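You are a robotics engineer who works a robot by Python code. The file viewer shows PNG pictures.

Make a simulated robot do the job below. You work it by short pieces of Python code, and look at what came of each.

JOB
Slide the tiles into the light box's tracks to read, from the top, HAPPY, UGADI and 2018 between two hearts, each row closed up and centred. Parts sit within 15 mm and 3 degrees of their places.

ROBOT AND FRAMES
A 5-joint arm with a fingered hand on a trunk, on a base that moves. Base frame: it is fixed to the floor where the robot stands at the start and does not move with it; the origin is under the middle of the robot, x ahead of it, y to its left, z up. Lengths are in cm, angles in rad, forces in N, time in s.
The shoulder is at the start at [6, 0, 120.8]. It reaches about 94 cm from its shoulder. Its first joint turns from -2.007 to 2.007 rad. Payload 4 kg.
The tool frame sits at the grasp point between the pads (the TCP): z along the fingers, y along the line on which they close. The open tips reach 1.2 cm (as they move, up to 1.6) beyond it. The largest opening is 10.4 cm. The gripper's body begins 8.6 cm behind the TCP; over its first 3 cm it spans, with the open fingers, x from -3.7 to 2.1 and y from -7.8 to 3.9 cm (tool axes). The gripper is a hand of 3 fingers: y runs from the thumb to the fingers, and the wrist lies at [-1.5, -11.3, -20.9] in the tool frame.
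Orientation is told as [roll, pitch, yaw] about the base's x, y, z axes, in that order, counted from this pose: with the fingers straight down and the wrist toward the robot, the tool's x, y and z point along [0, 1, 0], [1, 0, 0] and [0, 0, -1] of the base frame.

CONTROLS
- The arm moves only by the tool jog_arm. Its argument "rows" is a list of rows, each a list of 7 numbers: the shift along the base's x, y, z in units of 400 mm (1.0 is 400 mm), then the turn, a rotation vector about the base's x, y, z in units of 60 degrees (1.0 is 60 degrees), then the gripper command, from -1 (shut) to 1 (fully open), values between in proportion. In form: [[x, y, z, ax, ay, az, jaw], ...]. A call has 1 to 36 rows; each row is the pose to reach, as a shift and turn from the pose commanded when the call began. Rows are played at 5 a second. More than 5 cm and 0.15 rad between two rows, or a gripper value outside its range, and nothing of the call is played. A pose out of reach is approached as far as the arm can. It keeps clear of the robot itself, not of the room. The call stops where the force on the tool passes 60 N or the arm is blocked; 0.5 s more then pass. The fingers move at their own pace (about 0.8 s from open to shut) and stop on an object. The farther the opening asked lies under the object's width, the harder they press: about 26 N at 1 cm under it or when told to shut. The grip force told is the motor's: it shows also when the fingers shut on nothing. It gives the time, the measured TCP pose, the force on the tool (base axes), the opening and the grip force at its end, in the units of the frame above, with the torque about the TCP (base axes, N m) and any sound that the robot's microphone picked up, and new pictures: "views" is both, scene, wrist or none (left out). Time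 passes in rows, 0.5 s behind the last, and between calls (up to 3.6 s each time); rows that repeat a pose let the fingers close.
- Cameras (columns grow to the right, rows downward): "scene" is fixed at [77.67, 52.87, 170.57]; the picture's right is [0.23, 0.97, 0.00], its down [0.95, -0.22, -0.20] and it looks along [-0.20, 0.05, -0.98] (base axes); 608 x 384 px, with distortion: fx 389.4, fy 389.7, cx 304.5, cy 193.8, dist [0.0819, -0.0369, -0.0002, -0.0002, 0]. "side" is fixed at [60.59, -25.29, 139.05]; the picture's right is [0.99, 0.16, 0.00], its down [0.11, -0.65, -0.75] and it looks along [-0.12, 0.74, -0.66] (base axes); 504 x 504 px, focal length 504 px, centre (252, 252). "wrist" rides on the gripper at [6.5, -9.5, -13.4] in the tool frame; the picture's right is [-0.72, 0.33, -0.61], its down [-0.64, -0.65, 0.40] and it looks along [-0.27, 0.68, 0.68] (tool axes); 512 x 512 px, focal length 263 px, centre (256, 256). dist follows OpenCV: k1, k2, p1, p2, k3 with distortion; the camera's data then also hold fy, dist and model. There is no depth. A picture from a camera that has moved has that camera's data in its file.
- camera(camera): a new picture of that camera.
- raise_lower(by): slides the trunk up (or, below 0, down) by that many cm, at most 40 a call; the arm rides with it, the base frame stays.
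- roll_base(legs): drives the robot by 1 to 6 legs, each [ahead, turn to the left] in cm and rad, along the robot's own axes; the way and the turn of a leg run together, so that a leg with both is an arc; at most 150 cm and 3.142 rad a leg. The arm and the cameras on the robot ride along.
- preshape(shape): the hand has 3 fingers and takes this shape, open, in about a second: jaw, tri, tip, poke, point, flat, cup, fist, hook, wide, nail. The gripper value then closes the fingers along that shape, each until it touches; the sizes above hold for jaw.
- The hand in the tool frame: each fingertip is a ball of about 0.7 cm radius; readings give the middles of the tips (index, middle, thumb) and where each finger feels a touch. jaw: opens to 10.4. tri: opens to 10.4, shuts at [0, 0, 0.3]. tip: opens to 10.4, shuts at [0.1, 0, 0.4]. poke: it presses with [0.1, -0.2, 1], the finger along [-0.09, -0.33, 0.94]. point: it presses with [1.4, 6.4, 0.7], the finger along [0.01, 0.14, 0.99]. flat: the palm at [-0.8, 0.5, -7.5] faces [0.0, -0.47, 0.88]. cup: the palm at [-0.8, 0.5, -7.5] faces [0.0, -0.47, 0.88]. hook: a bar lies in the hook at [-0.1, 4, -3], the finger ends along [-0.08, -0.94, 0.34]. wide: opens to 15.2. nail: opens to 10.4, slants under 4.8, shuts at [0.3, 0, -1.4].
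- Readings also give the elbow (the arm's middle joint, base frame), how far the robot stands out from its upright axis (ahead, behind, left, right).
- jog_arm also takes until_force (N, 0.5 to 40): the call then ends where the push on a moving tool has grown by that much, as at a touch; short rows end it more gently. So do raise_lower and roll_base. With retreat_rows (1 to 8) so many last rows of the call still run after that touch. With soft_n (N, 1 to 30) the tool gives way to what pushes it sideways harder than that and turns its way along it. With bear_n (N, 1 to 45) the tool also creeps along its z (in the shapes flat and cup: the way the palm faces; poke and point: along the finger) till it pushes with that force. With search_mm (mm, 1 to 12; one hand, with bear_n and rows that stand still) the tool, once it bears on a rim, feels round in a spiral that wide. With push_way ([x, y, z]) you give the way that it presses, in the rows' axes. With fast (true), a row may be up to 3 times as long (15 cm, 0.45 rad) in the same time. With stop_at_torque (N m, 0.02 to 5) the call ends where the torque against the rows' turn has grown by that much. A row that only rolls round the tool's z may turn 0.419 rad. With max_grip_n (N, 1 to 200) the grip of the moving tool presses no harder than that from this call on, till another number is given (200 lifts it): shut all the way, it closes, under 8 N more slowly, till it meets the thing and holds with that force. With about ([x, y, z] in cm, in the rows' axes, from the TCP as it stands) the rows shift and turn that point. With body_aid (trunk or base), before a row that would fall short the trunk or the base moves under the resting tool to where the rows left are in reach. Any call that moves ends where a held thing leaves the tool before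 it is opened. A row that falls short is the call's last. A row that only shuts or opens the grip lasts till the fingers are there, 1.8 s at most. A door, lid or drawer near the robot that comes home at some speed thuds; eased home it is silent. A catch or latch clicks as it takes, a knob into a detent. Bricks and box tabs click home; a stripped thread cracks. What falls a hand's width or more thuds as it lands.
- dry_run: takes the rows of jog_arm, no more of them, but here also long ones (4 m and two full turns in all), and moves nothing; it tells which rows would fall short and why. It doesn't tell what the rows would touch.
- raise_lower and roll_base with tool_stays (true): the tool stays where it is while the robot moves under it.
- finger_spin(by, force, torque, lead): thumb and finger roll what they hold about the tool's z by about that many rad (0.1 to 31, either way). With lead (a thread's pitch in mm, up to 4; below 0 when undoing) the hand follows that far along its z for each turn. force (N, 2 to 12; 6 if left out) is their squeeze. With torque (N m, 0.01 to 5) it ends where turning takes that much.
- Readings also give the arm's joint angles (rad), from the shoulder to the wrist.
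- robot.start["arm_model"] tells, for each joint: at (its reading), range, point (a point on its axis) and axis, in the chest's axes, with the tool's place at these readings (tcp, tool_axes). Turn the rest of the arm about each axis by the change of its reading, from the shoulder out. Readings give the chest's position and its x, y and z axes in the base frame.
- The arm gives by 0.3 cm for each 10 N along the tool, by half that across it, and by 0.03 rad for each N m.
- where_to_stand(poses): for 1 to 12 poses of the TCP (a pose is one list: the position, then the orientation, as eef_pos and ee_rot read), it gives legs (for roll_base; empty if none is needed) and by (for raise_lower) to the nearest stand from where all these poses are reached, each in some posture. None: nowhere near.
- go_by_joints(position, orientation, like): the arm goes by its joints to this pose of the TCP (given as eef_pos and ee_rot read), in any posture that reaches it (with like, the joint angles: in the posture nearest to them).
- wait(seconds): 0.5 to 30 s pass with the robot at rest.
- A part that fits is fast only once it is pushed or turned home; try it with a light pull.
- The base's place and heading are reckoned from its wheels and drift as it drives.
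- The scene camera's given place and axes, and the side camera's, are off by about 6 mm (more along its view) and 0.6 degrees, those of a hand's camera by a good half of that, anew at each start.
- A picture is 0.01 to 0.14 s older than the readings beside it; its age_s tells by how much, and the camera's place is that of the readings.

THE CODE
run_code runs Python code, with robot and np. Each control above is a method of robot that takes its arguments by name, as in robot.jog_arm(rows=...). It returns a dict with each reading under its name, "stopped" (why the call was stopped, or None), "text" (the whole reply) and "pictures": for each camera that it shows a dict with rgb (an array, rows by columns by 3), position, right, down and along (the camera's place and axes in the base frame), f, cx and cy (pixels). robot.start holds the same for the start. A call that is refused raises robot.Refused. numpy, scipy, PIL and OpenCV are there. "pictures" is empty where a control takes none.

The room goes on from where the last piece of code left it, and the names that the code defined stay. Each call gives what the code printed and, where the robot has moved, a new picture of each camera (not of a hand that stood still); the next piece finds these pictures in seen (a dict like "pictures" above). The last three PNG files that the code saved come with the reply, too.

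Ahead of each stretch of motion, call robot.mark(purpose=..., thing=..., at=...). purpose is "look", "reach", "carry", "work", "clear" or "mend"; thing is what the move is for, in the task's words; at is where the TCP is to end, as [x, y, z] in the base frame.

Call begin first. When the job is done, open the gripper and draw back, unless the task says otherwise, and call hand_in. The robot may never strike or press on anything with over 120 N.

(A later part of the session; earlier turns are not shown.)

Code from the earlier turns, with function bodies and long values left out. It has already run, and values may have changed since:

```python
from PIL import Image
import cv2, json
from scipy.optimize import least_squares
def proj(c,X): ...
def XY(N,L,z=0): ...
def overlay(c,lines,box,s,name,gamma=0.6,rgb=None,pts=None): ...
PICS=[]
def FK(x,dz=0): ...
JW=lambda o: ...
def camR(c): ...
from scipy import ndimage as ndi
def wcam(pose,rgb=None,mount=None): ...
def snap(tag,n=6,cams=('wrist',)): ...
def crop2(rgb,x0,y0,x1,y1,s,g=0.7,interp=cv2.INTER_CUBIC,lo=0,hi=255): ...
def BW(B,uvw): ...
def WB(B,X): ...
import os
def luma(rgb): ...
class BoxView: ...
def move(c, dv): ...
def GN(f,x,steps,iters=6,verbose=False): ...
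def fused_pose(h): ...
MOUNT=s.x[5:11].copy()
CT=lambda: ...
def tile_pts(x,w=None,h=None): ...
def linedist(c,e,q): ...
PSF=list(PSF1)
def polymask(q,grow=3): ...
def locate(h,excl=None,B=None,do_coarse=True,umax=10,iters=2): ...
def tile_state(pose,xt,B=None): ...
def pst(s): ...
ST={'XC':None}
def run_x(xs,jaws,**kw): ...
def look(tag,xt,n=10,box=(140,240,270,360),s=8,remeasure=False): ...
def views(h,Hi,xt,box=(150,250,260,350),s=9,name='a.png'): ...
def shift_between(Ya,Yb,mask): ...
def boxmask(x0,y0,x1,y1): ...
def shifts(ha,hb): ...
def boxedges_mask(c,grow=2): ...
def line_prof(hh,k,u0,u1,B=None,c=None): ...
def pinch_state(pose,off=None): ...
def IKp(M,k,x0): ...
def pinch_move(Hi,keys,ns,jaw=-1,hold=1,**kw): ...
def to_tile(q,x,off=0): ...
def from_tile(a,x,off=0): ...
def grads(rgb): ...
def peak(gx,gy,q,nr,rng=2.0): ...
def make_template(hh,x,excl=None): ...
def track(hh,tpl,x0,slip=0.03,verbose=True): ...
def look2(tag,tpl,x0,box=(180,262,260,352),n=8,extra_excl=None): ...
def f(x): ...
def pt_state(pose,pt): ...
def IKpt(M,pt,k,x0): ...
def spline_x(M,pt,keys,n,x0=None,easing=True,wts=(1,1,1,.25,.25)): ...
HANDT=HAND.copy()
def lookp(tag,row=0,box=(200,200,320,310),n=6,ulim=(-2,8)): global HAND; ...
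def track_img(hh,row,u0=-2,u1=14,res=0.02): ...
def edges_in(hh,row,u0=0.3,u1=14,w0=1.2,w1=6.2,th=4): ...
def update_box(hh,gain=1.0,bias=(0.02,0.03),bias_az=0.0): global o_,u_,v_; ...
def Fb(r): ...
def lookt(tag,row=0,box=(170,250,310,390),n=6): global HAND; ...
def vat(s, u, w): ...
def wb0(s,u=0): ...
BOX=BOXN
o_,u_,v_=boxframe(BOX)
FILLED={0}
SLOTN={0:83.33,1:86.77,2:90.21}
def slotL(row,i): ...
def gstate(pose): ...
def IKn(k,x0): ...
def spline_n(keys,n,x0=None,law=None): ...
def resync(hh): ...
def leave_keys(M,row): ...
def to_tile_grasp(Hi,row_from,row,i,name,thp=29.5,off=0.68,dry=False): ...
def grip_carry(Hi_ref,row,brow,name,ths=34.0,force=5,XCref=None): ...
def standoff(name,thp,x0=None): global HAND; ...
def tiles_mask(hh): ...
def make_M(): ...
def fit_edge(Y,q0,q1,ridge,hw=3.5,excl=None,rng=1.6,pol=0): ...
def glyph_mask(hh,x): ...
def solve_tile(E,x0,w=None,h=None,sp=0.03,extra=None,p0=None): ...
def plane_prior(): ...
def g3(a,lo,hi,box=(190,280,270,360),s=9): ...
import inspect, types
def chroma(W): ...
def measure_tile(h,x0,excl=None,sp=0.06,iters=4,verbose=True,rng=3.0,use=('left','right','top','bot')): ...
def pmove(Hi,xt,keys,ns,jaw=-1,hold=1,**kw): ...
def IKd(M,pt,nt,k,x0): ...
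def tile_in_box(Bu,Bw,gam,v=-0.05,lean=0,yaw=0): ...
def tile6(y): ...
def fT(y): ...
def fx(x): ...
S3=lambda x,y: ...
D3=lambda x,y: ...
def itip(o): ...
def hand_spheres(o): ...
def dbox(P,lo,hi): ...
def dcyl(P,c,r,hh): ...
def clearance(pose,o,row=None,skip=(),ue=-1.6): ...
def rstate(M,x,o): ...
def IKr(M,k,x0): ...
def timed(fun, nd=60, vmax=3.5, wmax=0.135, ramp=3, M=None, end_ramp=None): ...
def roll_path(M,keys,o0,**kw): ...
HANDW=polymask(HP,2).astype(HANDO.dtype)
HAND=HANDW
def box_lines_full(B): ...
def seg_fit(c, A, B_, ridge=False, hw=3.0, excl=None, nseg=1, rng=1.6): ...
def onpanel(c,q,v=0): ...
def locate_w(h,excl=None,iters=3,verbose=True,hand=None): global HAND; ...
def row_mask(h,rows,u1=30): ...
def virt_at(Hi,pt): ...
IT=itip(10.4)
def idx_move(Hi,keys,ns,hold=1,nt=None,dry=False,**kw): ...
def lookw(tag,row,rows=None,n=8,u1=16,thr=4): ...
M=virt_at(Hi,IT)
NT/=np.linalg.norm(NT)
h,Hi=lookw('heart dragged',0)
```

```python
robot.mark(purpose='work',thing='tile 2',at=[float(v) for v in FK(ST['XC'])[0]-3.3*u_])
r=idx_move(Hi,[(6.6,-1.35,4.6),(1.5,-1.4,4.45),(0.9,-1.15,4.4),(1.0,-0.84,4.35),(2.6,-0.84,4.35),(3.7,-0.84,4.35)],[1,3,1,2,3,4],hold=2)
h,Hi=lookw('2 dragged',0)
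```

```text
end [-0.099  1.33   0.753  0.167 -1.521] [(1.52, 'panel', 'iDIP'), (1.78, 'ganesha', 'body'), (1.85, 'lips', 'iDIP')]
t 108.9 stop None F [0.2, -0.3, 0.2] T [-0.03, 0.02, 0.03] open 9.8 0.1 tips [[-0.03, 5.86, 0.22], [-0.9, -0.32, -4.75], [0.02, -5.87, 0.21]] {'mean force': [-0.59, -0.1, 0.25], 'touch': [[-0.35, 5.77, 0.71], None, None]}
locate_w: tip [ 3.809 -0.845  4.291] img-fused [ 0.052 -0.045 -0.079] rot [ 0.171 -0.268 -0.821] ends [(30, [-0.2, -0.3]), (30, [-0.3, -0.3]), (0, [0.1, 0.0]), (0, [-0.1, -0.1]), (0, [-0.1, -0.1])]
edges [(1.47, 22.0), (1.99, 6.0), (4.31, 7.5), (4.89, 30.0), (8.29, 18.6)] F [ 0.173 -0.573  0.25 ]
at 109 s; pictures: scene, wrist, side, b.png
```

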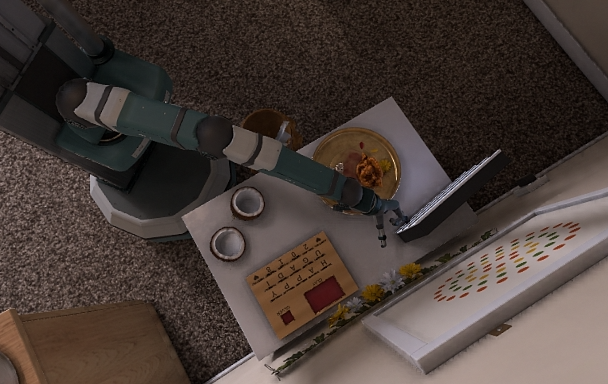

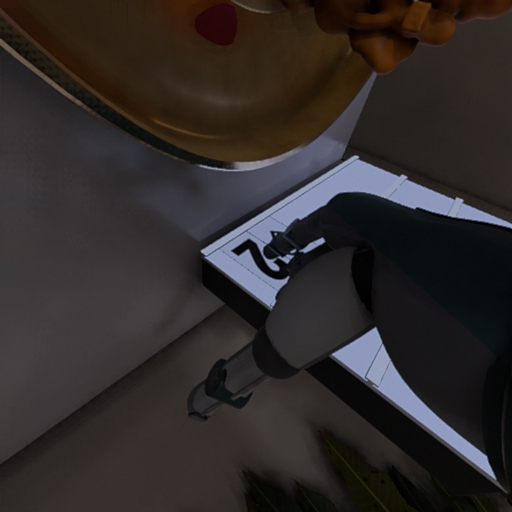

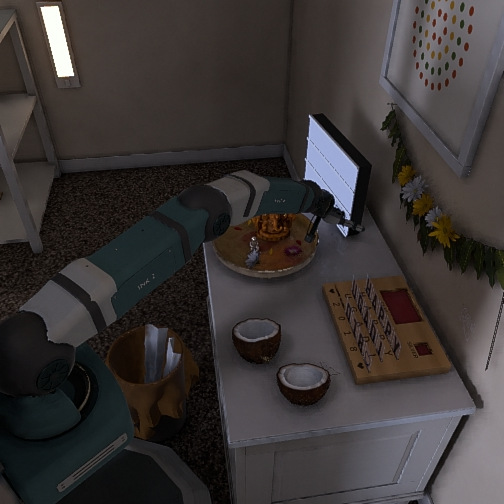

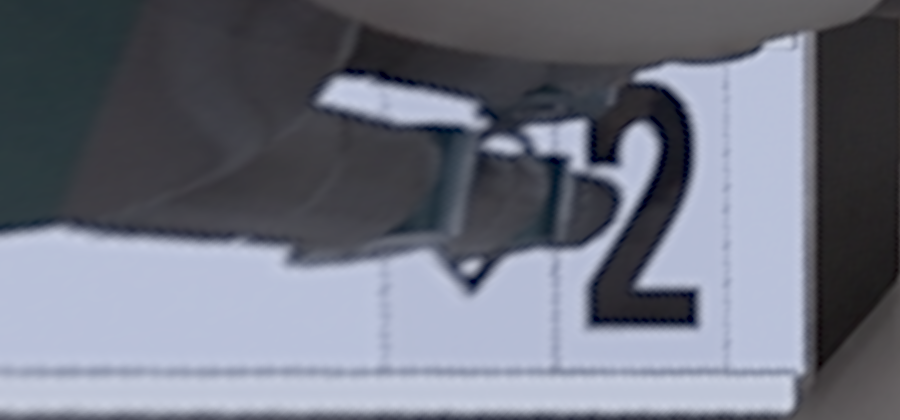

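```python
hq=snap('handshape',16,cams=('scene','side','wrist'))
pose=fused_pose(hq); C,r_,nm=hand_spheres(10.4); Xh=pose[0]+C@pose[1].T
def draw_spheres(c,X,r_,box,s,g=0.5):
    x0,y0,x1,y1=box; a=crop2(c['rgb'],*box,s,g); b=a.copy(); q=proj(c,X); d=(X-c['position'])@c['along']
    for qq,rr,dd in zip(q,r_,d):
        if dd>2: cv2.circle(b,tuple(((qq-[x0,y0])*s).astype(int)),int(rr*c['f']/dd*s),(255,60,60),1,cv2.LINE_AA)
    return np.hstack([a,b])
Image.fromarray(draw_spheres(hq['cams']['scene'],Xh,r_,(345,185,425,260),12)).save('a.png')
Image.fromarray(draw_spheres(hq['cams']['side'],Xh,r_,(285,170,365,245),12)).save('b.png')
Image.fromarray(draw_spheres(hq['w'],Xh[:11],r_[:11],(170,170,400,430),4)).save('c.png')
```

```text
at 109 s; pictures: a.png, b.png, c.png
```

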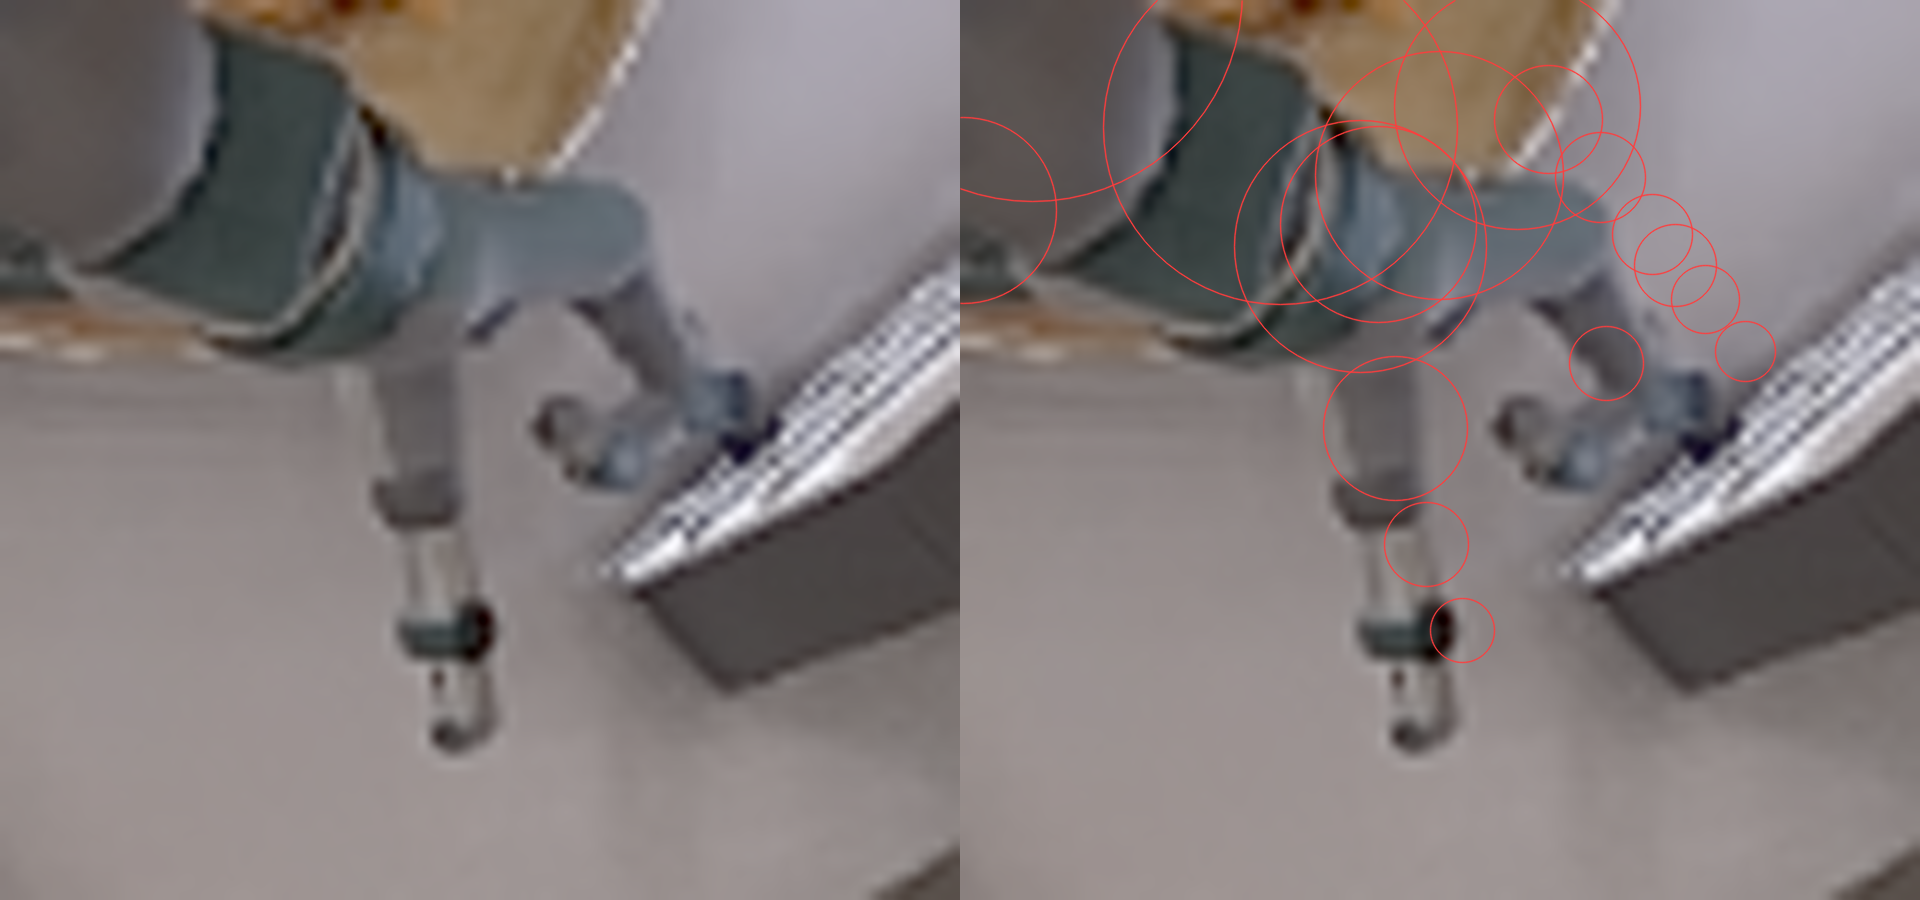

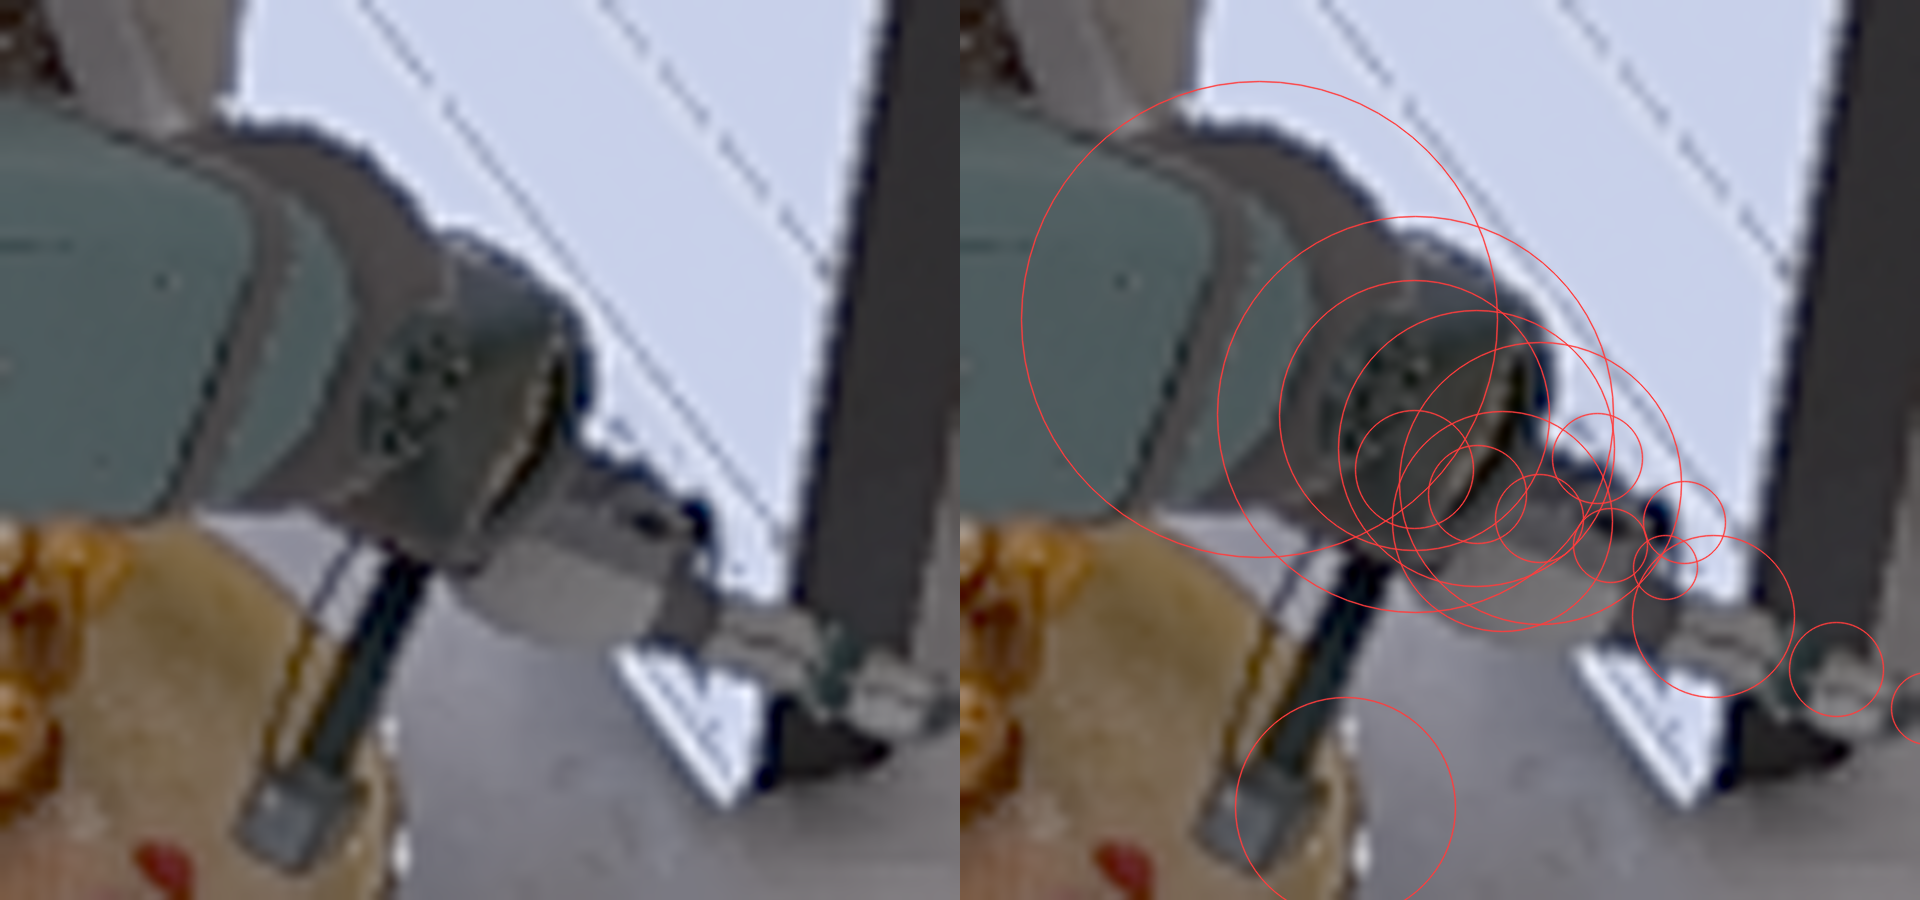

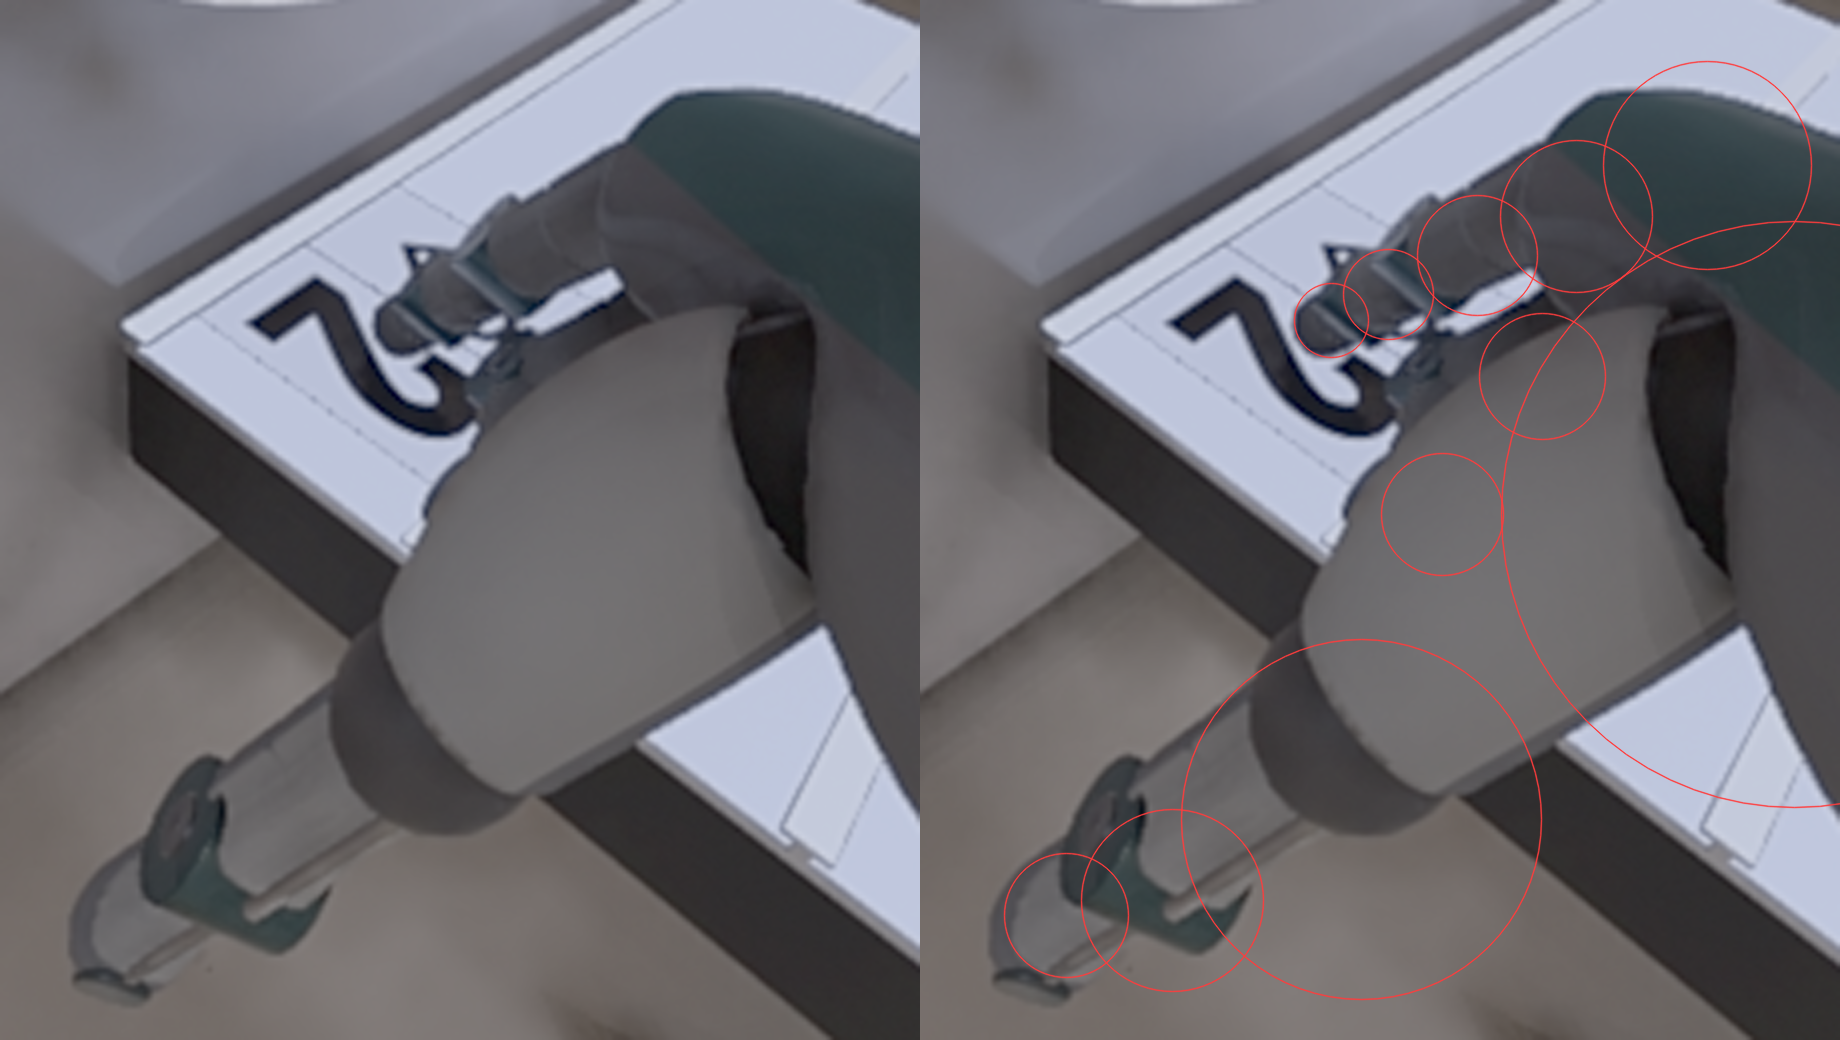

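```python
src=inspect.getsource(hand_spheres).replace("([-1.6,3.1,-4.3],1.0,'mPIP'),([-1.2,.3,-3.3],.9,'mDIP')","([-1.8,3.2,-2.4],1.0,'mPIP'),([-1.55,1.9,-2.6],.9,'mmid'),([-1.3,.6,-3.0],.9,'mDIP'),([-.9,-.3,-4.75],.75,'mtip')").replace("1.7,'tMCP'","1.3,'tMCP'")
exec(src)
def ttip(o): return np.array([0.0,-0.62-0.52*o,0.47])
Mf=lambda x:FK(x)
for row in (0,2):
  for th in (48,55,62,70):
    for o in (5.2,6.5,8):
        x=np.array([0,1.3,0.8,0.2,1.1]); res=None; first=None
        for u in np.arange(0,7,0.25):
            try: x=IKpt(Mf,ttip(o),np.array([u,-0.8,4.3+7.16*row,th,0]),x)
            except AssertionError: res=(res,'reach'); break
            cl=clearance(FK(x),o,skip=[('panel','ttip')]); cl=[c_ for c_ in cl if not(c_[1]=='panel' and c_[2]=='tIP' and c_[0]>0.05)]
            if first is None: first=cl[:2]
            if cl[0][0]<0.3: res=(res,cl[0]); break
            res=u
        print(row,th,o,res,'az',pt_state(FK(x),ttip(o))[5].round(1),first)
```

```text
0 48 5.2 (np.float64(1.75), 'reach') az -15.8 [(1.21, 'leaves', 'iPIP'), (1.46, 'lips', 'tIP')]
0 48 6.5 (None, (0.09, 'leaves', 'itip')) az -17.1 [(0.09, 'leaves', 'itip'), (1.4, 'lips', 'tIP')]
0 48 8 (None, (-0.85, 'leaves', 'iDIP')) az -17.5 [(-0.85, 'leaves', 'iDIP'), (1.33, 'lips', 'tIP')]
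0 55 5.2 (np.float64(3.25), (0.11, 'panel', 'mDIP')) az -17.6 [(1.42, 'leaves', 'iDIP'), (1.75, 'lips', 'tIP')]
0 55 6.5 (None, (0.17, 'leaves', 'itip')) az -20.0 [(0.17, 'leaves', 'itip'), (1.69, 'lips', 'tIP')]
0 55 8 (None, (-0.85, 'leaves', 'iDIP')) az -20.4 [(-0.85, 'leaves', 'iDIP'), (1.63, 'lips', 'tIP')]
0 62 5.2 (np.float64(3.25), (0.29, 'panel', 'mDIP')) az -19.8 [(1.56, 'leaves', 'itip'), (2.04, 'lips', 'tIP')]
0 62 6.5 (None, (0.24, 'leaves', 'itip')) az -22.2 [(0.24, 'leaves', 'itip'), (1.98, 'lips', 'tIP')]
0 62 8 (None, (-0.77, 'leaves', 'iDIP')) az -22.6 [(-0.77, 'leaves', 'iDIP'), (1.76, 'btiles', 'wrist')]
0 70 5.2 (np.float64(3.5), (0.13, 'panel', 'mDIP')) az -21.4 [(0.94, 'btiles', 'wrist'), (1.61, 'leaves', 'itip')]
0 70 6.5 (np.float64(3.75), (0.14, 'panel', 'mDIP')) az -21.6 [(0.31, 'leaves', 'itip'), (0.47, 'btiles', 'wrist')]
0 70 8 (None, (-0.75, 'leaves', 'itip')) az -24.4 [(-0.75, 'leaves', 'itip'), (-0.04, 'btiles', 'wrist')]
2 48 5.2 (np.float64(3.0), (0.09, 'panel', 'mDIP')) az -14.9 [(0.71, 'flower', 'body'), (1.21, 'leaves', 'iPIP')]
2 48 6.5 (None, (0.08, 'flower', 'body')) az -17.1 [(0.08, 'flower', 'body'), (0.09, 'leaves', 'itip')]
2 48 8 (None, (-0.85, 'leaves', 'iDIP')) az -17.5 [(-0.85, 'leaves', 'iDIP'), (-0.65, 'flower', 'body')]
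2 55 5.2 (np.float64(3.25), (0.11, 'panel', 'mDIP')) az -17.6 [(1.0, 'flower', 'iMCP'), (1.42, 'leaves', 'iDIP')]
2 55 6.5 (None, (0.17, 'leaves', 'itip')) az -20.0 [(0.17, 'leaves', 'itip'), (0.38, 'flower', 'iMCP')]
2 55 8 (None, (-0.85, 'leaves', 'iDIP')) az -20.4 [(-0.85, 'leaves', 'iDIP'), (-0.34, 'flower', 'iMCP')]
2 62 5.2 (np.float64(3.25), (0.29, 'panel', 'mDIP')) az -19.8 [(1.48, 'flower', 'iMCP'), (1.56, 'leaves', 'itip')]
2 62 6.5 (None, (0.24, 'leaves', 'itip')) az -22.2 [(0.24, 'leaves', 'itip'), (0.89, 'flower', 'iMCP')]
2 62 8 (None, (-0.77, 'leaves', 'iDIP')) az -22.6 [(-0.77, 'leaves', 'iDIP'), (0.23, 'flower', 'iMCP')]
2 70 5.2 (np.float64(3.5), (0.13, 'panel', 'mDIP')) az -21.4 [(1.61, 'leaves', 'itip'), (2.08, 'lips', 'ttip')]
2 70 6.5 (np.float64(3.75), (0.14, 'panel', 'mDIP')) az -21.6 [(0.31, 'leaves', 'itip'), (1.73, 'flower', 'iMCP')]
2 70 8 (None, (-0.75, 'leaves', 'itip')) az -24.4 [(-0.75, 'leaves', 'itip'), (1.16, 'flower', 'iMCP')]
at 109 s; pictures: none, as the robot has not moved
```

```python
r=idx_move(Hi,[(5.05,-0.85,4.3)],[4],hold=1)
h,Hi=lookw('2 done',0)
print(gstate(FK(ST['XC'])), ST['d'])
```

```text
end [-0.111  1.363  0.692  0.185 -1.502] [(0.7, 'lips', 'mPIP'), (0.93, 'panel', 'mPIP'), (1.3, 'ganesha', 'body')]
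t 110.3 stop None F [-0.5, 0.2, -0.2] T [0.01, 0.01, 0.01] open 9.64 0.0 tips [[-0.04, 5.76, 0.24], [-0.9, -0.32, -4.75], [0.02, -5.87, 0.21]] {}
locate_w: tip [ 4.832 -0.922  4.365] img-fused [-0.02  -0.105 -0.097] rot [ 0.271 -0.243 -0.899] ends [(30, [-0.2, -0.3]), (30, [-0.2, -0.2]), (0, [2.2, 2.5]), (0, [3.7, 3.8])]
edges [(2.25, 17.1), (2.75, 8.4), (5.09, 7.0), (5.67, 32.8), (9.11, 18.3)] F [ 0.402 -0.359 -0.2  ]
[ 92.146  58.196  57.016 -55.961 -19.292 100.146] [ 0.049 -0.095 -0.082 -0.306 -0.143  0.079]
at 111 s; pictures: scene, wrist, side, b.png
```

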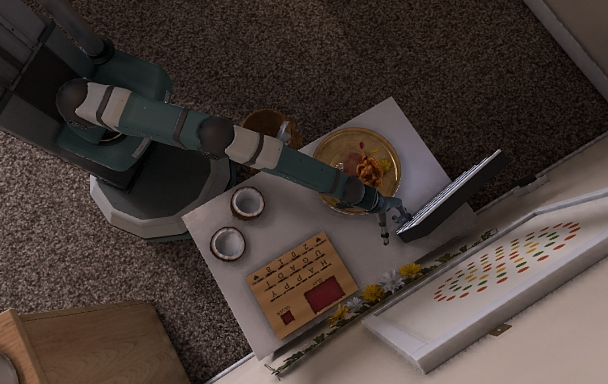

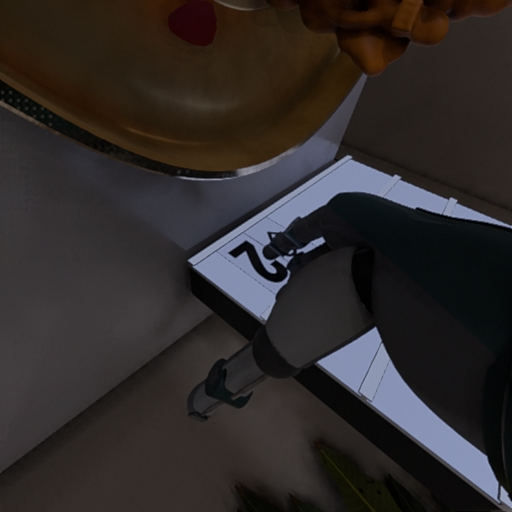

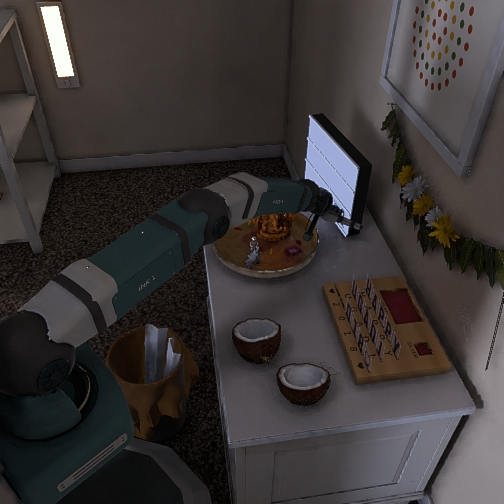

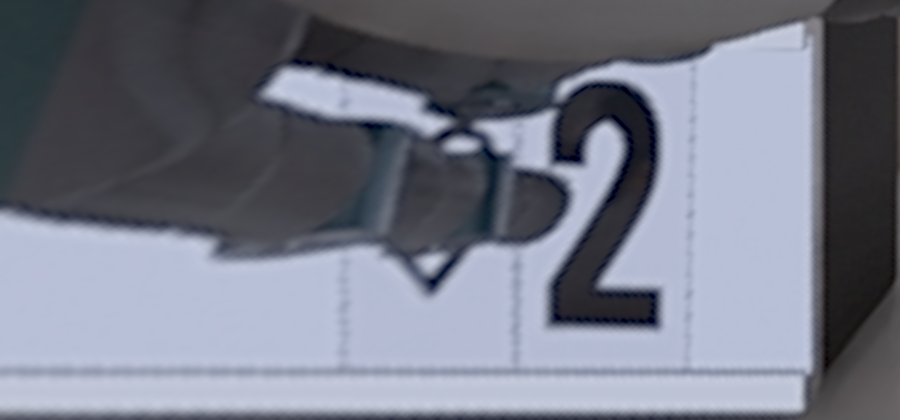

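```python
def edge_peak(c,A,Bq,sgn_pt,excl,rng=6):
    # strongest bright->dark step across a 3-D segment; sgn_pt lies on the bright side
    Y=luma(c['rgb']); out=[]
    for t0,t1 in ((0,.5),(.5,1)):
        a,b=proj(c,np.array([A+(Bq-A)*t0,A+(Bq-A)*t1])); n=int(np.hypot(*(b-a)))
        if n<4 or n>400: continue
        d=(b-a)/np.hypot(*(b-a)); nr=np.array([-d[1],d[0]]); nr*=-np.sign((proj(c,sgn_pt)[0]-a)@nr)
        ss=np.arange(-rng,rng+.01,.25); Q=a+np.linspace(0,1,n)[:,None,None]*(b-a)+ss[None,:,None]*nr
        ok=(Q.min((1,2))>2)&(Q.max((1,2))<509); Q=Q[ok]
        if len(Q)<4: continue
        ok=~excl[Q[...,1].astype(int),Q[...,0].astype(int)].any(1); Q=Q[ok]
        if len(Q)<4: continue
        pr=np.median(ndi.map_coordinates(Y,[Q[...,1]-.5,Q[...,0]-.5],order=3),0); g=-np.gradient(pr,.25); i=int(np.argmax(g[2:-2]))+2
        if g[i]<25 or pr[:max(i-6,1)].max()<120: continue
        off=ss[i]+.25*(g[i-1]-g[i+1])/(2*(g[i-1]-2*g[i]+g[i+1])); out.append(Q[:,len(ss)//2].mean(0)+off*nr)
    return out
def locate_w(h,excl=None,iters=3,verbose=True,hand=None):
    global HAND
    HAND=HANDW if hand is None else hand; B=BOX; c=wcam(fused_pose(h),h['w']['rgb'],MOUNT); dv=np.zeros(6); exh=HAND>0; EE=[]
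    segs=[((uu,0,7.16*k+1.3),(uu,0,7.16*k+6.7),(15,0,7.16*k+4)) for uu in (0,30) for k in range(3)]+[((a,-0.31,0),(a+9,-0.31,0),(a,-0.31,1)) for a in (1,10,19)]
    for A,Bq,S_ in segs:
        A,Bq=BW(B,A),BW(B,Bq)
        if min((A-c['position'])@c['along'],(Bq-c['position'])@c['along'])<3: continue
        EE+=[((A,Bq),q,abs(A[2]-Bq[2])>1) for q in edge_peak(c,A,Bq,BW(B,S_),exh)]
    def fe(c2,sel): e=np.array([linedist(c2,L,q)/0.15 for L,q,end in EE if end or sel]); return e/(1+(e/4)**2)**.25
    dv=least_squares(lambda x:np.r_[fe(move(c,x),True),x/[.15,.15,.15,.003,.003,.006]],dv).x
    for rep_ in range(iters):
        bv=BoxView(c['rgb'],move(c,dv),B,excl,30)
        def f(x):
            c2=move(c,x); r=bv.res(c2,B,PSF); r=r/(1+(r/12)**2)**.25
            return np.r_[r/14,fe(c2,False),x/[.3,.3,.3,.003,.003,.003]]
        dv,r,J=GN(f,dv,[.015]*3+[.0008]*3,4)
    c2=move(c,dv); ct=CT(); R=camR(c2)@camR(ct).T; p=c2['position']-R@ct['position']; h['img']=(p,R); h['wi']=c2; pf,Rf=fused_pose(h); it=itip(10.4)
    if verbose: print('locate_w: tip',WB(B,p+R@it),'img-fused',WB(B,p+R@it)-WB(B,pf+Rf@it),'rot',np.degrees(dv[3:]),'ends',[(round(WB(B,L[0])[0]),round(float(linedist(c2,L,q)),1)) for L,q,e_ in EE if e_])
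    return p,R
for p_ in PICS[-7:]:
    if p_['tag'] in('idx turned','heart dragged','2 dragged','2 done'):
        Hh=locate_w(p_,row_mask(p_,[0])); print(p_['tag'],p_['r'].get('touch'),[(float(a),b) for a,b in edges_in(p_,0,0.3,16,0.65,1.25,10)])
Hi=Hh
def pick_path(row,i,thp,off,o0=10.4):
    dlt=ST['d']; N=SLOTN[row]; L=slotL(row,i)-1.70+off; g=np.array([N,L,57.35,thp,0])-dlt[:5]; x=np.array([0.3,1.3,0.9,0.1,0.8]); out=[]
    for k in (g+[0.6,3.5,4.8,-3,0],g+[0,0.15,2.9,0,0],g+[0,0.04,1.4,0,0],g): x=IKn(k,x); out.append(rstate(FK,x,1.6))
    k0=rstate(FK,ST['XC'],o0); kh=out[0]; w0=k0[2]
    mid=np.array([k0[0]*0.55+kh[0]*0.45,-4.5,max(w0+2,13.0)*0.6+0.4*kh[2]+0.6,k0[3]*.5+kh[3]*.5,k0[4]*.42+kh[4]*.58,2.5])
    keys=[k0+[-0.1,-0.9,0.15,0,1.5,0],np.array([k0[0]-3.5,-3.6,w0+2.8 if w0<8 else w0+0.5,k0[3],k0[4]+24,8.0]),mid]+out
    return roll_path(FK,keys,o0,vmax=3.0,ramp=2,end_ramp=7)
xs,os_=pick_path(0,2,30.5,0.5)
for x,o_r in zip(xs,os_): print(rstate(FK,x,o_r).round(1),gstate(FK(x))[:3].round(2),clearance(FK(x),o_r)[:3])
```

```text
locate_w: tip [ 3.493 -0.874  4.644] img-fused [ 0.125  0.012 -0.057] rot [ 0.149 -0.261 -0.659] ends [(0, 0.1), (0, -0.0), (0, 0.0), (30, -0.1), (30, -0.0), (30, 0.0), (30, 0.1), (30, 0.1)]
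idx turned [[-0.28, 5.77, 0.78], None, None] [(2.15, 19.9), (2.69, 24.4), (4.69, 20.5)]
locate_w: tip [ 6.935 -0.893  4.623] img-fused [ 0.13   0.007 -0.035] rot [ 0.119 -0.285 -0.799] ends [(0, 0.0), (0, -0.1), (0, -0.1), (0, -0.1), (30, 0.1), (30, 0.2), (30, 0.0), (30, 0.1)]
heart dragged [[-0.32, 5.74, 0.81], None, None] [(2.13, 21.9), (2.67, 24.1), (4.37, 16.8), (7.73, 19.2)]
locate_w: tip [ 3.81  -0.845  4.295] img-fused [ 0.053 -0.044 -0.075] rot [ 0.1   -0.221 -0.871] ends [(0, -0.1), (0, -0.1), (0, -0.2), (0, -0.1), (30, -0.0), (30, -0.0), (30, 0.0), (30, 0.1), (30, 0.0)]
2 dragged [[-0.35, 5.77, 0.71], None, None] [(1.47, 22.0), (4.89, 30.1), (8.29, 19.0)]
locate_w: tip [ 5.018 -0.902  4.363] img-fused [ 0.166 -0.084 -0.099] rot [ 0.082 -0.213 -1.05 ] ends [(0, -0.0), (0, -0.2), (0, -0.1), (0, -0.0), (0, -0.0), (30, -0.1), (30, -0.1), (30, 0.0), (30, -0.0), (30, 0.0)]
2 done None [(2.41, 17.4), (5.83, 32.9), (9.25, 18.1)]
[  4.8  -1.5   4.6  38.4 -85.   10.4] [91.42 58.   57.05] [(0.68, 'panel', 'itip'), (0.93, 'ganesha', 'body'), (1.33, 'lips', 'mPIP')]
[  4.2  -2.5   5.2  38.4 -79.6  10.1] [90.28 57.1  57.31] [(0.57, 'ganesha', 'body'), (1.66, 'panel', 'itip'), (2.19, 'lips', 'itip')]
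[  3.1  -3.1   6.1  38.4 -72.2   9.2] [89.4  56.19 57.66] [(1.03, 'ganesha', 'body'), (2.25, 'lips', 'itip'), (2.28, 'panel', 'itip')]
[  1.9  -3.5   6.9  38.4 -64.9   8.3] [88.78 55.36 58.09] [(1.97, 'ganesha', 'body'), (2.43, 'lips', 'itip'), (2.65, 'panel', 'itip')]
[  0.6  -3.7   7.8  38.4 -57.7   7.5] [88.37 54.51 58.61] [(2.64, 'lips', 'itip'), (2.87, 'panel', 'itip'), (3.2, 'ganesha', 'body')]
[ -0.8  -3.9   8.8  38.7 -50.6   6.6] [88.1  53.68 59.33] [(2.95, 'lips', 'itip'), (3.08, 'panel', 'itip'), (4.7, 'ganesha', 'iMCP')]
[ -2.2  -4.    9.8  39.1 -43.6   5.7] [87.96 52.84 60.2 ] [(3.66, 'panel', 'itip'), (3.82, 'lips', 'mPIP'), (6.3, 'plate', 'ttip')]
[ -3.7  -4.1  10.8  39.6 -36.6   4.8] [87.94 51.95 61.13] [(4.3, 'lips', 'mPIP'), (4.45, 'panel', 'mPIP'), (6.92, 'plate', 'ttip')]
[ -5.2  -4.1  11.7  40.2 -29.8   3.9] [88.01 50.96 62.02] [(5.27, 'lips', 'mPIP'), (5.39, 'panel', 'mPIP'), (7.72, 'plate', 'ttip')]
[ -6.8  -4.2  12.4  40.8 -23.    3.2] [88.13 49.83 62.78] [(6.28, 'panel', 'iPIP'), (6.31, 'lips', 'iPIP'), (8.56, 'plate', 'ttip')]
[ -8.5  -4.4  12.9  41.3 -16.3   2.7] [88.23 48.52 63.26] [(7.52, 'panel', 'iPIP'), (7.7, 'lips', 'iPIP'), (8.58, 'btiles', 'ttip')]
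[-10.3  -4.6  13.   41.8  -9.7   2.4] [88.21 47.   63.37] [(7.52, 'btiles', 'ttip'), (8.38, 'leaves', 'mPIP'), (8.64, 'flower', 'body')]
[-12.   -5.   12.9  42.2  -3.1   2.3] [88.01 45.4  63.37] [(6.39, 'btiles', 'ttip'), (8.36, 'leaves', 'mPIP'), (8.88, 'flower', 'body')]
[-13.8  -5.6  12.9  42.6   3.5   2.1] [87.67 43.75 63.34] [(5.32, 'btiles', 'ttip'), (8.54, 'leaves', 'mPIP'), (8.92, 'board', 'ttip')]
[-15.6  -6.3  12.8  43.1  10.    2. ] [87.22 42.03 63.3 ] [(4.38, 'btiles', 'ttip'), (8.74, 'board', 'ttip'), (8.92, 'leaves', 'mPIP')]
[-17.5  -7.1  12.7  43.5  16.5   1.9] [86.67 40.21 63.22] [(3.72, 'btiles', 'ttip'), (8.7, 'board', 'ttip'), (9.45, 'leaves', 'mPIP')]
[-19.5  -8.1  12.5  43.9  23.    1.8] [86.05 38.27 63.11] [(3.53, 'btiles', 'ttip'), (8.63, 'board', 'ttip'), (10.14, 'leaves', 'mPIP')]
[-21.7  -9.1  12.3  44.3  29.3   1.7] [85.37 36.14 62.94] [(3.41, 'btiles', 'ttip'), (8.51, 'board', 'ttip'), (10.97, 'leaves', 'mPIP')]
[-24.1 -10.3  12.   44.7  35.4   1.6] [84.64 33.71 62.68] [(3.21, 'btiles', 'ttip'), (8.31, 'board', 'ttip'), (11.14, 'table', 'ttip')]
[-26.7 -11.3  11.5  44.8  40.3   1.6] [83.99 31.14 62.32] [(2.87, 'btiles', 'itip'), (7.97, 'board', 'itip'), (10.79, 'table', 'itip')]
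[-28.9 -12.1  10.9  44.2  43.1   1.6] [83.57 28.98 61.74] [(2.27, 'btiles', 'itip'), (7.37, 'board', 'itip'), (10.2, 'table', 'itip')]
[-30.4 -12.6   9.9  43.3  44.5   1.6] [83.3  27.43 60.71] [(1.24, 'btiles', 'itip'), (6.34, 'board', 'itip'), (9.17, 'table', 'itip')]
[-30.7 -12.7   8.5  43.2  44.6   1.6] [83.28 27.17 59.31] [(-0.15, 'btiles', 'itip'), (4.95, 'board', 'itip'), (7.78, 'table', 'itip')]
[-30.7 -12.7   7.5  43.2  44.6   1.6] [83.28 27.13 58.27] [(-0.75, 'btiles', 'itip'), (3.9, 'board', 'itip'), (6.73, 'table', 'itip')]
[-30.7 -12.7   6.9  43.2  44.6   1.6] [83.28 27.11 57.64] [(-0.75, 'btiles', 'itip'), (3.28, 'board', 'itip'), (6.11, 'table', 'itip')]
[-30.7 -12.7   6.6  43.2  44.6   1.6] [83.28 27.11 57.43] [(-0.81, 'btiles', 'mPIP'), (3.07, 'board', 'itip'), (5.9, 'table', 'itip')]
at 111 s; pictures: none, as the robot has not moved
```

```python
def pick_path(row,i,thp,off,o0=10.4):
    dlt=ST['d']; N=SLOTN[row]; L=slotL(row,i)-1.70+off; g=np.array([N,L,57.35,thp,0])-dlt[:5]; x=np.array([0.3,1.3,0.9,0.1,0.8]); out=[]
    for k in (g+[0.3*(92-N)*0.25,3.5,4.8,-3,0],g+[0,0.15,2.9,0,0],g+[0,0.04,1.4,0,0],g): x=IKn(k,x); out.append(rstate(FK,x,1.6))
    k0=rstate(FK,ST['XC'],o0); kh=out[0]; w0=k0[2]
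    mid=np.array([k0[0]*0.55+kh[0]*0.45,-4.5,max(w0+0.0,13.0)*0.55+0.45*kh[2]+0.6,k0[3]*.5+kh[3]*.5,k0[4]*.42+kh[4]*.58,2.5])
    keys=[k0+[-0.15,-0.7,0.15,0,1.5,0],np.array([k0[0]-3.5,-3.1,w0+2.8 if w0<8 else w0+0.3,k0[3],k0[4]+24,8.0]),mid]+out
    return roll_path(FK,keys,o0,vmax=3.0,ramp=2,end_ramp=7)
def go_pick(row,i,name,thp=30.5,off=0.5,dry=False):
    xs,os_=pick_path(row,i,thp,off)
    cl=[[c_ for c_ in clearance(FK(x),o_r) if not(c_[1]=='btiles' and j>=len(xs)-6)][0] for j,(x,o_r) in enumerate(zip(xs,os_))]; print(len(xs),'rows; least clearance',sorted(cl[1:])[:3])
    if dry: return xs,os_
    robot.mark(purpose='reach',thing=name,at=[float(v) for v in FK(xs[-1])[0]])
    run_x(xs,[JW(o_r) for o_r in os_]); hh=snap('at '+name,4); ST['d']=0.5*ST['d']+0.5*resync(hh); print('  pinch',gstate(fused_pose(hh)))
    c=wcam(fused_pose(hh),hh['w']['rgb'],MOUNT); Lc=slotL(row,i); N=SLOTN[row]
    ol=[(np.array([XY(N,Lc+1.7,53.6),XY(N,Lc+1.7,58.65),XY(N,Lc-1.7,58.65),XY(N,Lc-1.7,53.6)]),(0,255,0))]
    overlay(c,ol,(170,240,320,380),6,'tmp_.png',0.5); a=np.array(Image.open('tmp_.png')); os.remove('tmp_.png'); Image.fromarray(np.hstack([crop2(c['rgb'],170,240,320,380,6,0.5),a])).save('a.png')
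    return hh
hp=go_pick(0,2,'tile 0')
```

```text
26 rows; least clearance [(0.91, 'ganesha', 'body'), (1.42, 'ganesha', 'body'), (1.92, 'lips', 'itip')]
t 116.8 stop None F [-0.2, 0.0, -0.4] T [0.06, 0.06, 0.03] open 1.36 0.2 tips [[0.07, 1.42, 0.38], [-0.9, -0.32, -4.75], [-0.08, -1.6, 0.26]] {}
  measured-planned [ 0.095 -0.082 -0.033 -0.366  0.07   0.251]
  pinch [ 83.375  27.029  57.398  30.44    0.212 -14.669]
at 117 s; pictures: scene, wrist, side, a.png
```

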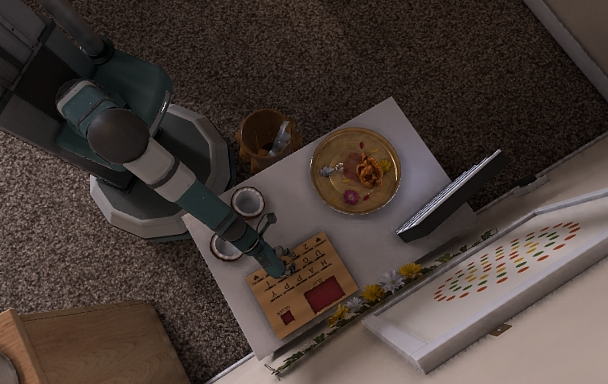

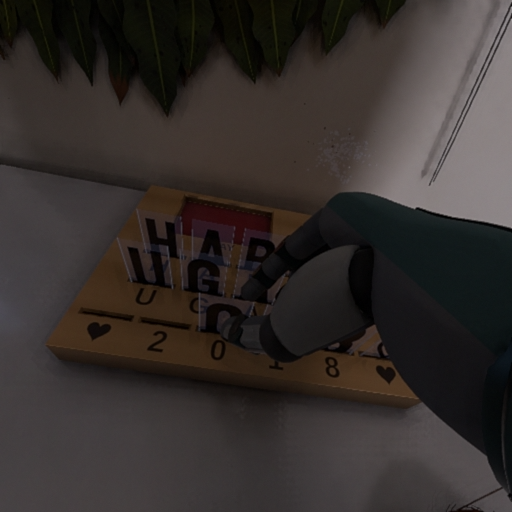

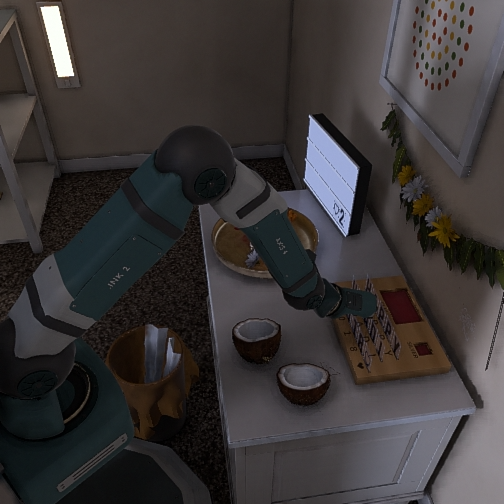

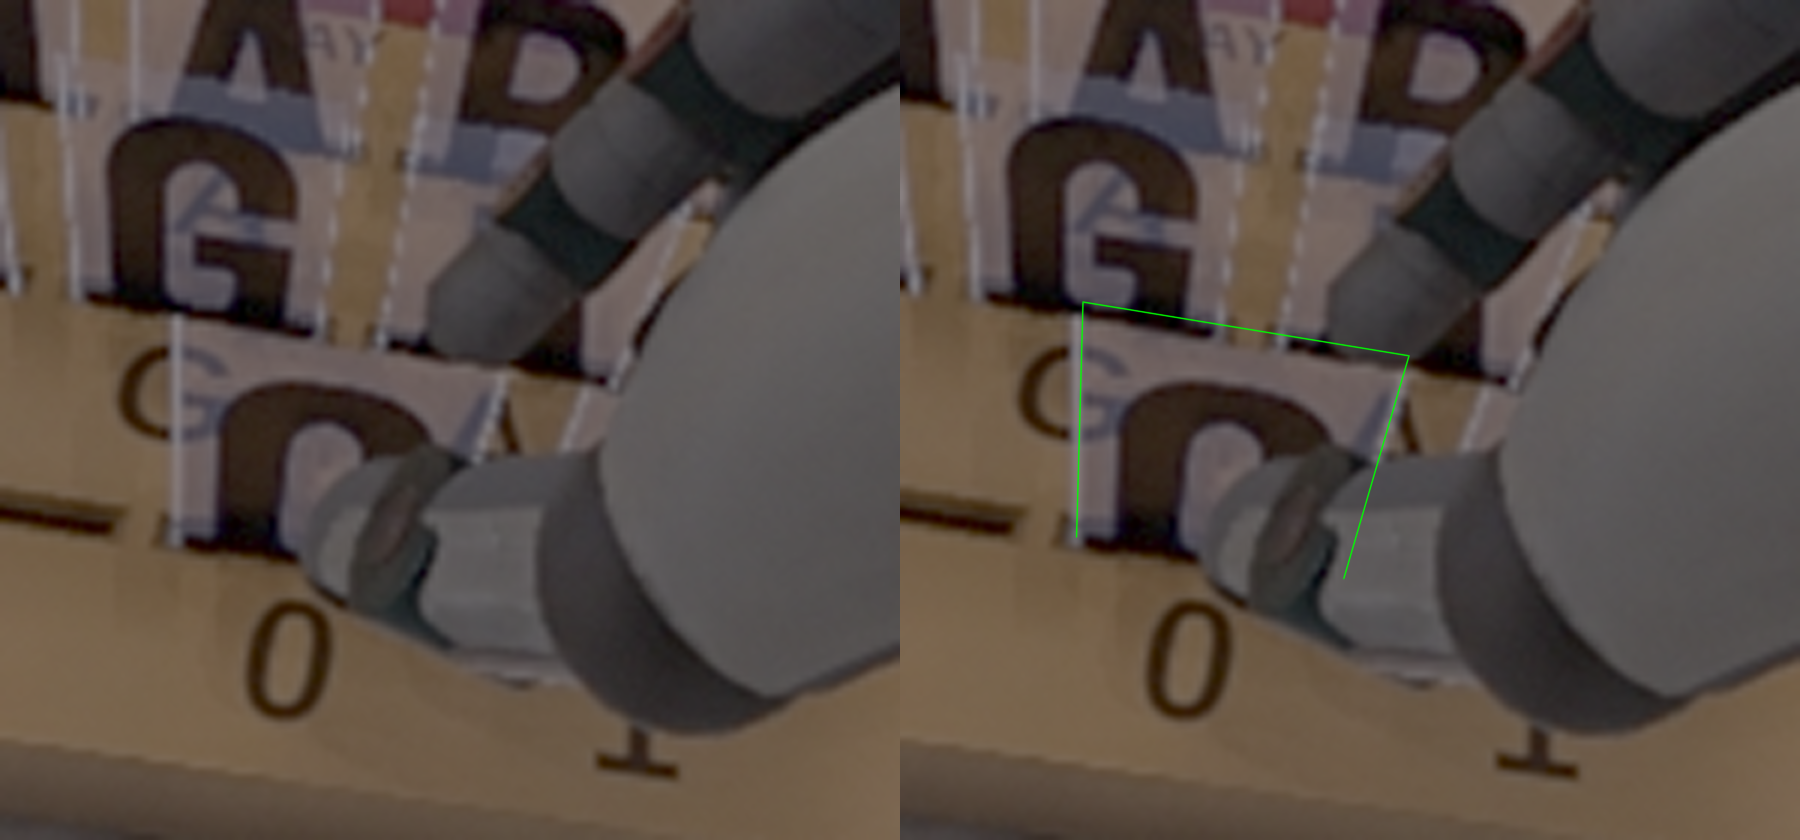

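```python
def standoff(name,thp,x0=None,off=0.5):
    global HAND
    HAND=HANDT; hh=snap('standoff '+name,24); x0=np.array([.17,-.03,np.radians(22.1-thp),off,1.15,plane_prior()]) if x0 is None else x0
    TM=polymask(proj(CT(),tile_pts(x0)[0]),6); Hi=locate(hh,TM|row_mask(hh,FILLED)); resync(hh); Hi=update_box(hh,1.0,bias=(0.07,-0.02))
    x,E=measure_tile(hh,x0,boxedges_mask(hh['wi'],2),sp=0.06,rng=3.0,iters=4); hh['xt']=x; hh['E']=E
    print('pinch',pinch_state(Hi,x[5])); pst(tile_state(Hi,x)); views(hh,Hi,x,(175,265,275,360),8)
    return hh,Hi,x,make_template(hh,x)
ST['M']=make_M()
if grip_carry(None,0,0,'tile 0',ths=35.0):
    hs,Hi,XT,TPL=standoff('0',30.5)
```

```text
t 118.5 stop None F [-0.3, -0.3, 1.7] T [0.03, 0.05, 0.01] open 0.01 4.9 tips [[0.24, 0.36, 0.37], [-0.93, -0.36, -5.26], [-0.02, -0.79, 0.38]] {'mean force': [-0.21, 0.15, 0.34], 'touch': [[0.16, -0.12, 0.31], None, [0.06, -0.27, 0.44]]}
t 122.6 stop None F [-0.9, 0.3, 0.1] T [0.01, 0.02, 0.02] open 0.01 4.8 tips [[0.26, 0.42, 0.43], [-0.94, -0.36, -5.67], [0.03, -0.72, 0.45]] {'touch': [[0.15, -0.13, 0.38], None, [0.09, -0.18, 0.41]]}
locate: rms 5.1 pinch in box [-4.71  -1.312  6.7  ] img-fused [ 0.141 -0.252 -0.026] rot [ 0.117 -0.131 -0.521]
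  measured-planned [ 0.062 -0.077 -0.076 -0.217 -0.065  0.076]
box now: shift [1.262 0.498] az 26.96
tile: ypr [12.239  1.312 -7.994] grip [ 0.494  1.029 -0.022] prior -0.069 chi2 0.9 sd [0.324 0.144] 0.026 edge sd {'left': 0.04, 'right': 0.1, 'top': 0.22, 'bot': 0.09}
pinch [ -4.706  -1.333   6.699  35.194   1.631 -10.446]
  T [-1.869 -1.515  7.928]  B [-1.38  -0.885  1.336]  BR [-4.79 -0.79  1.09]  TR [-5.28 -1.42  7.68]  P [-4.711 -1.334  6.698]  gamma 4.09  yaw 1.64  pitch 5.55
at 123 s; pictures: scene, wrist, side, a.png
```

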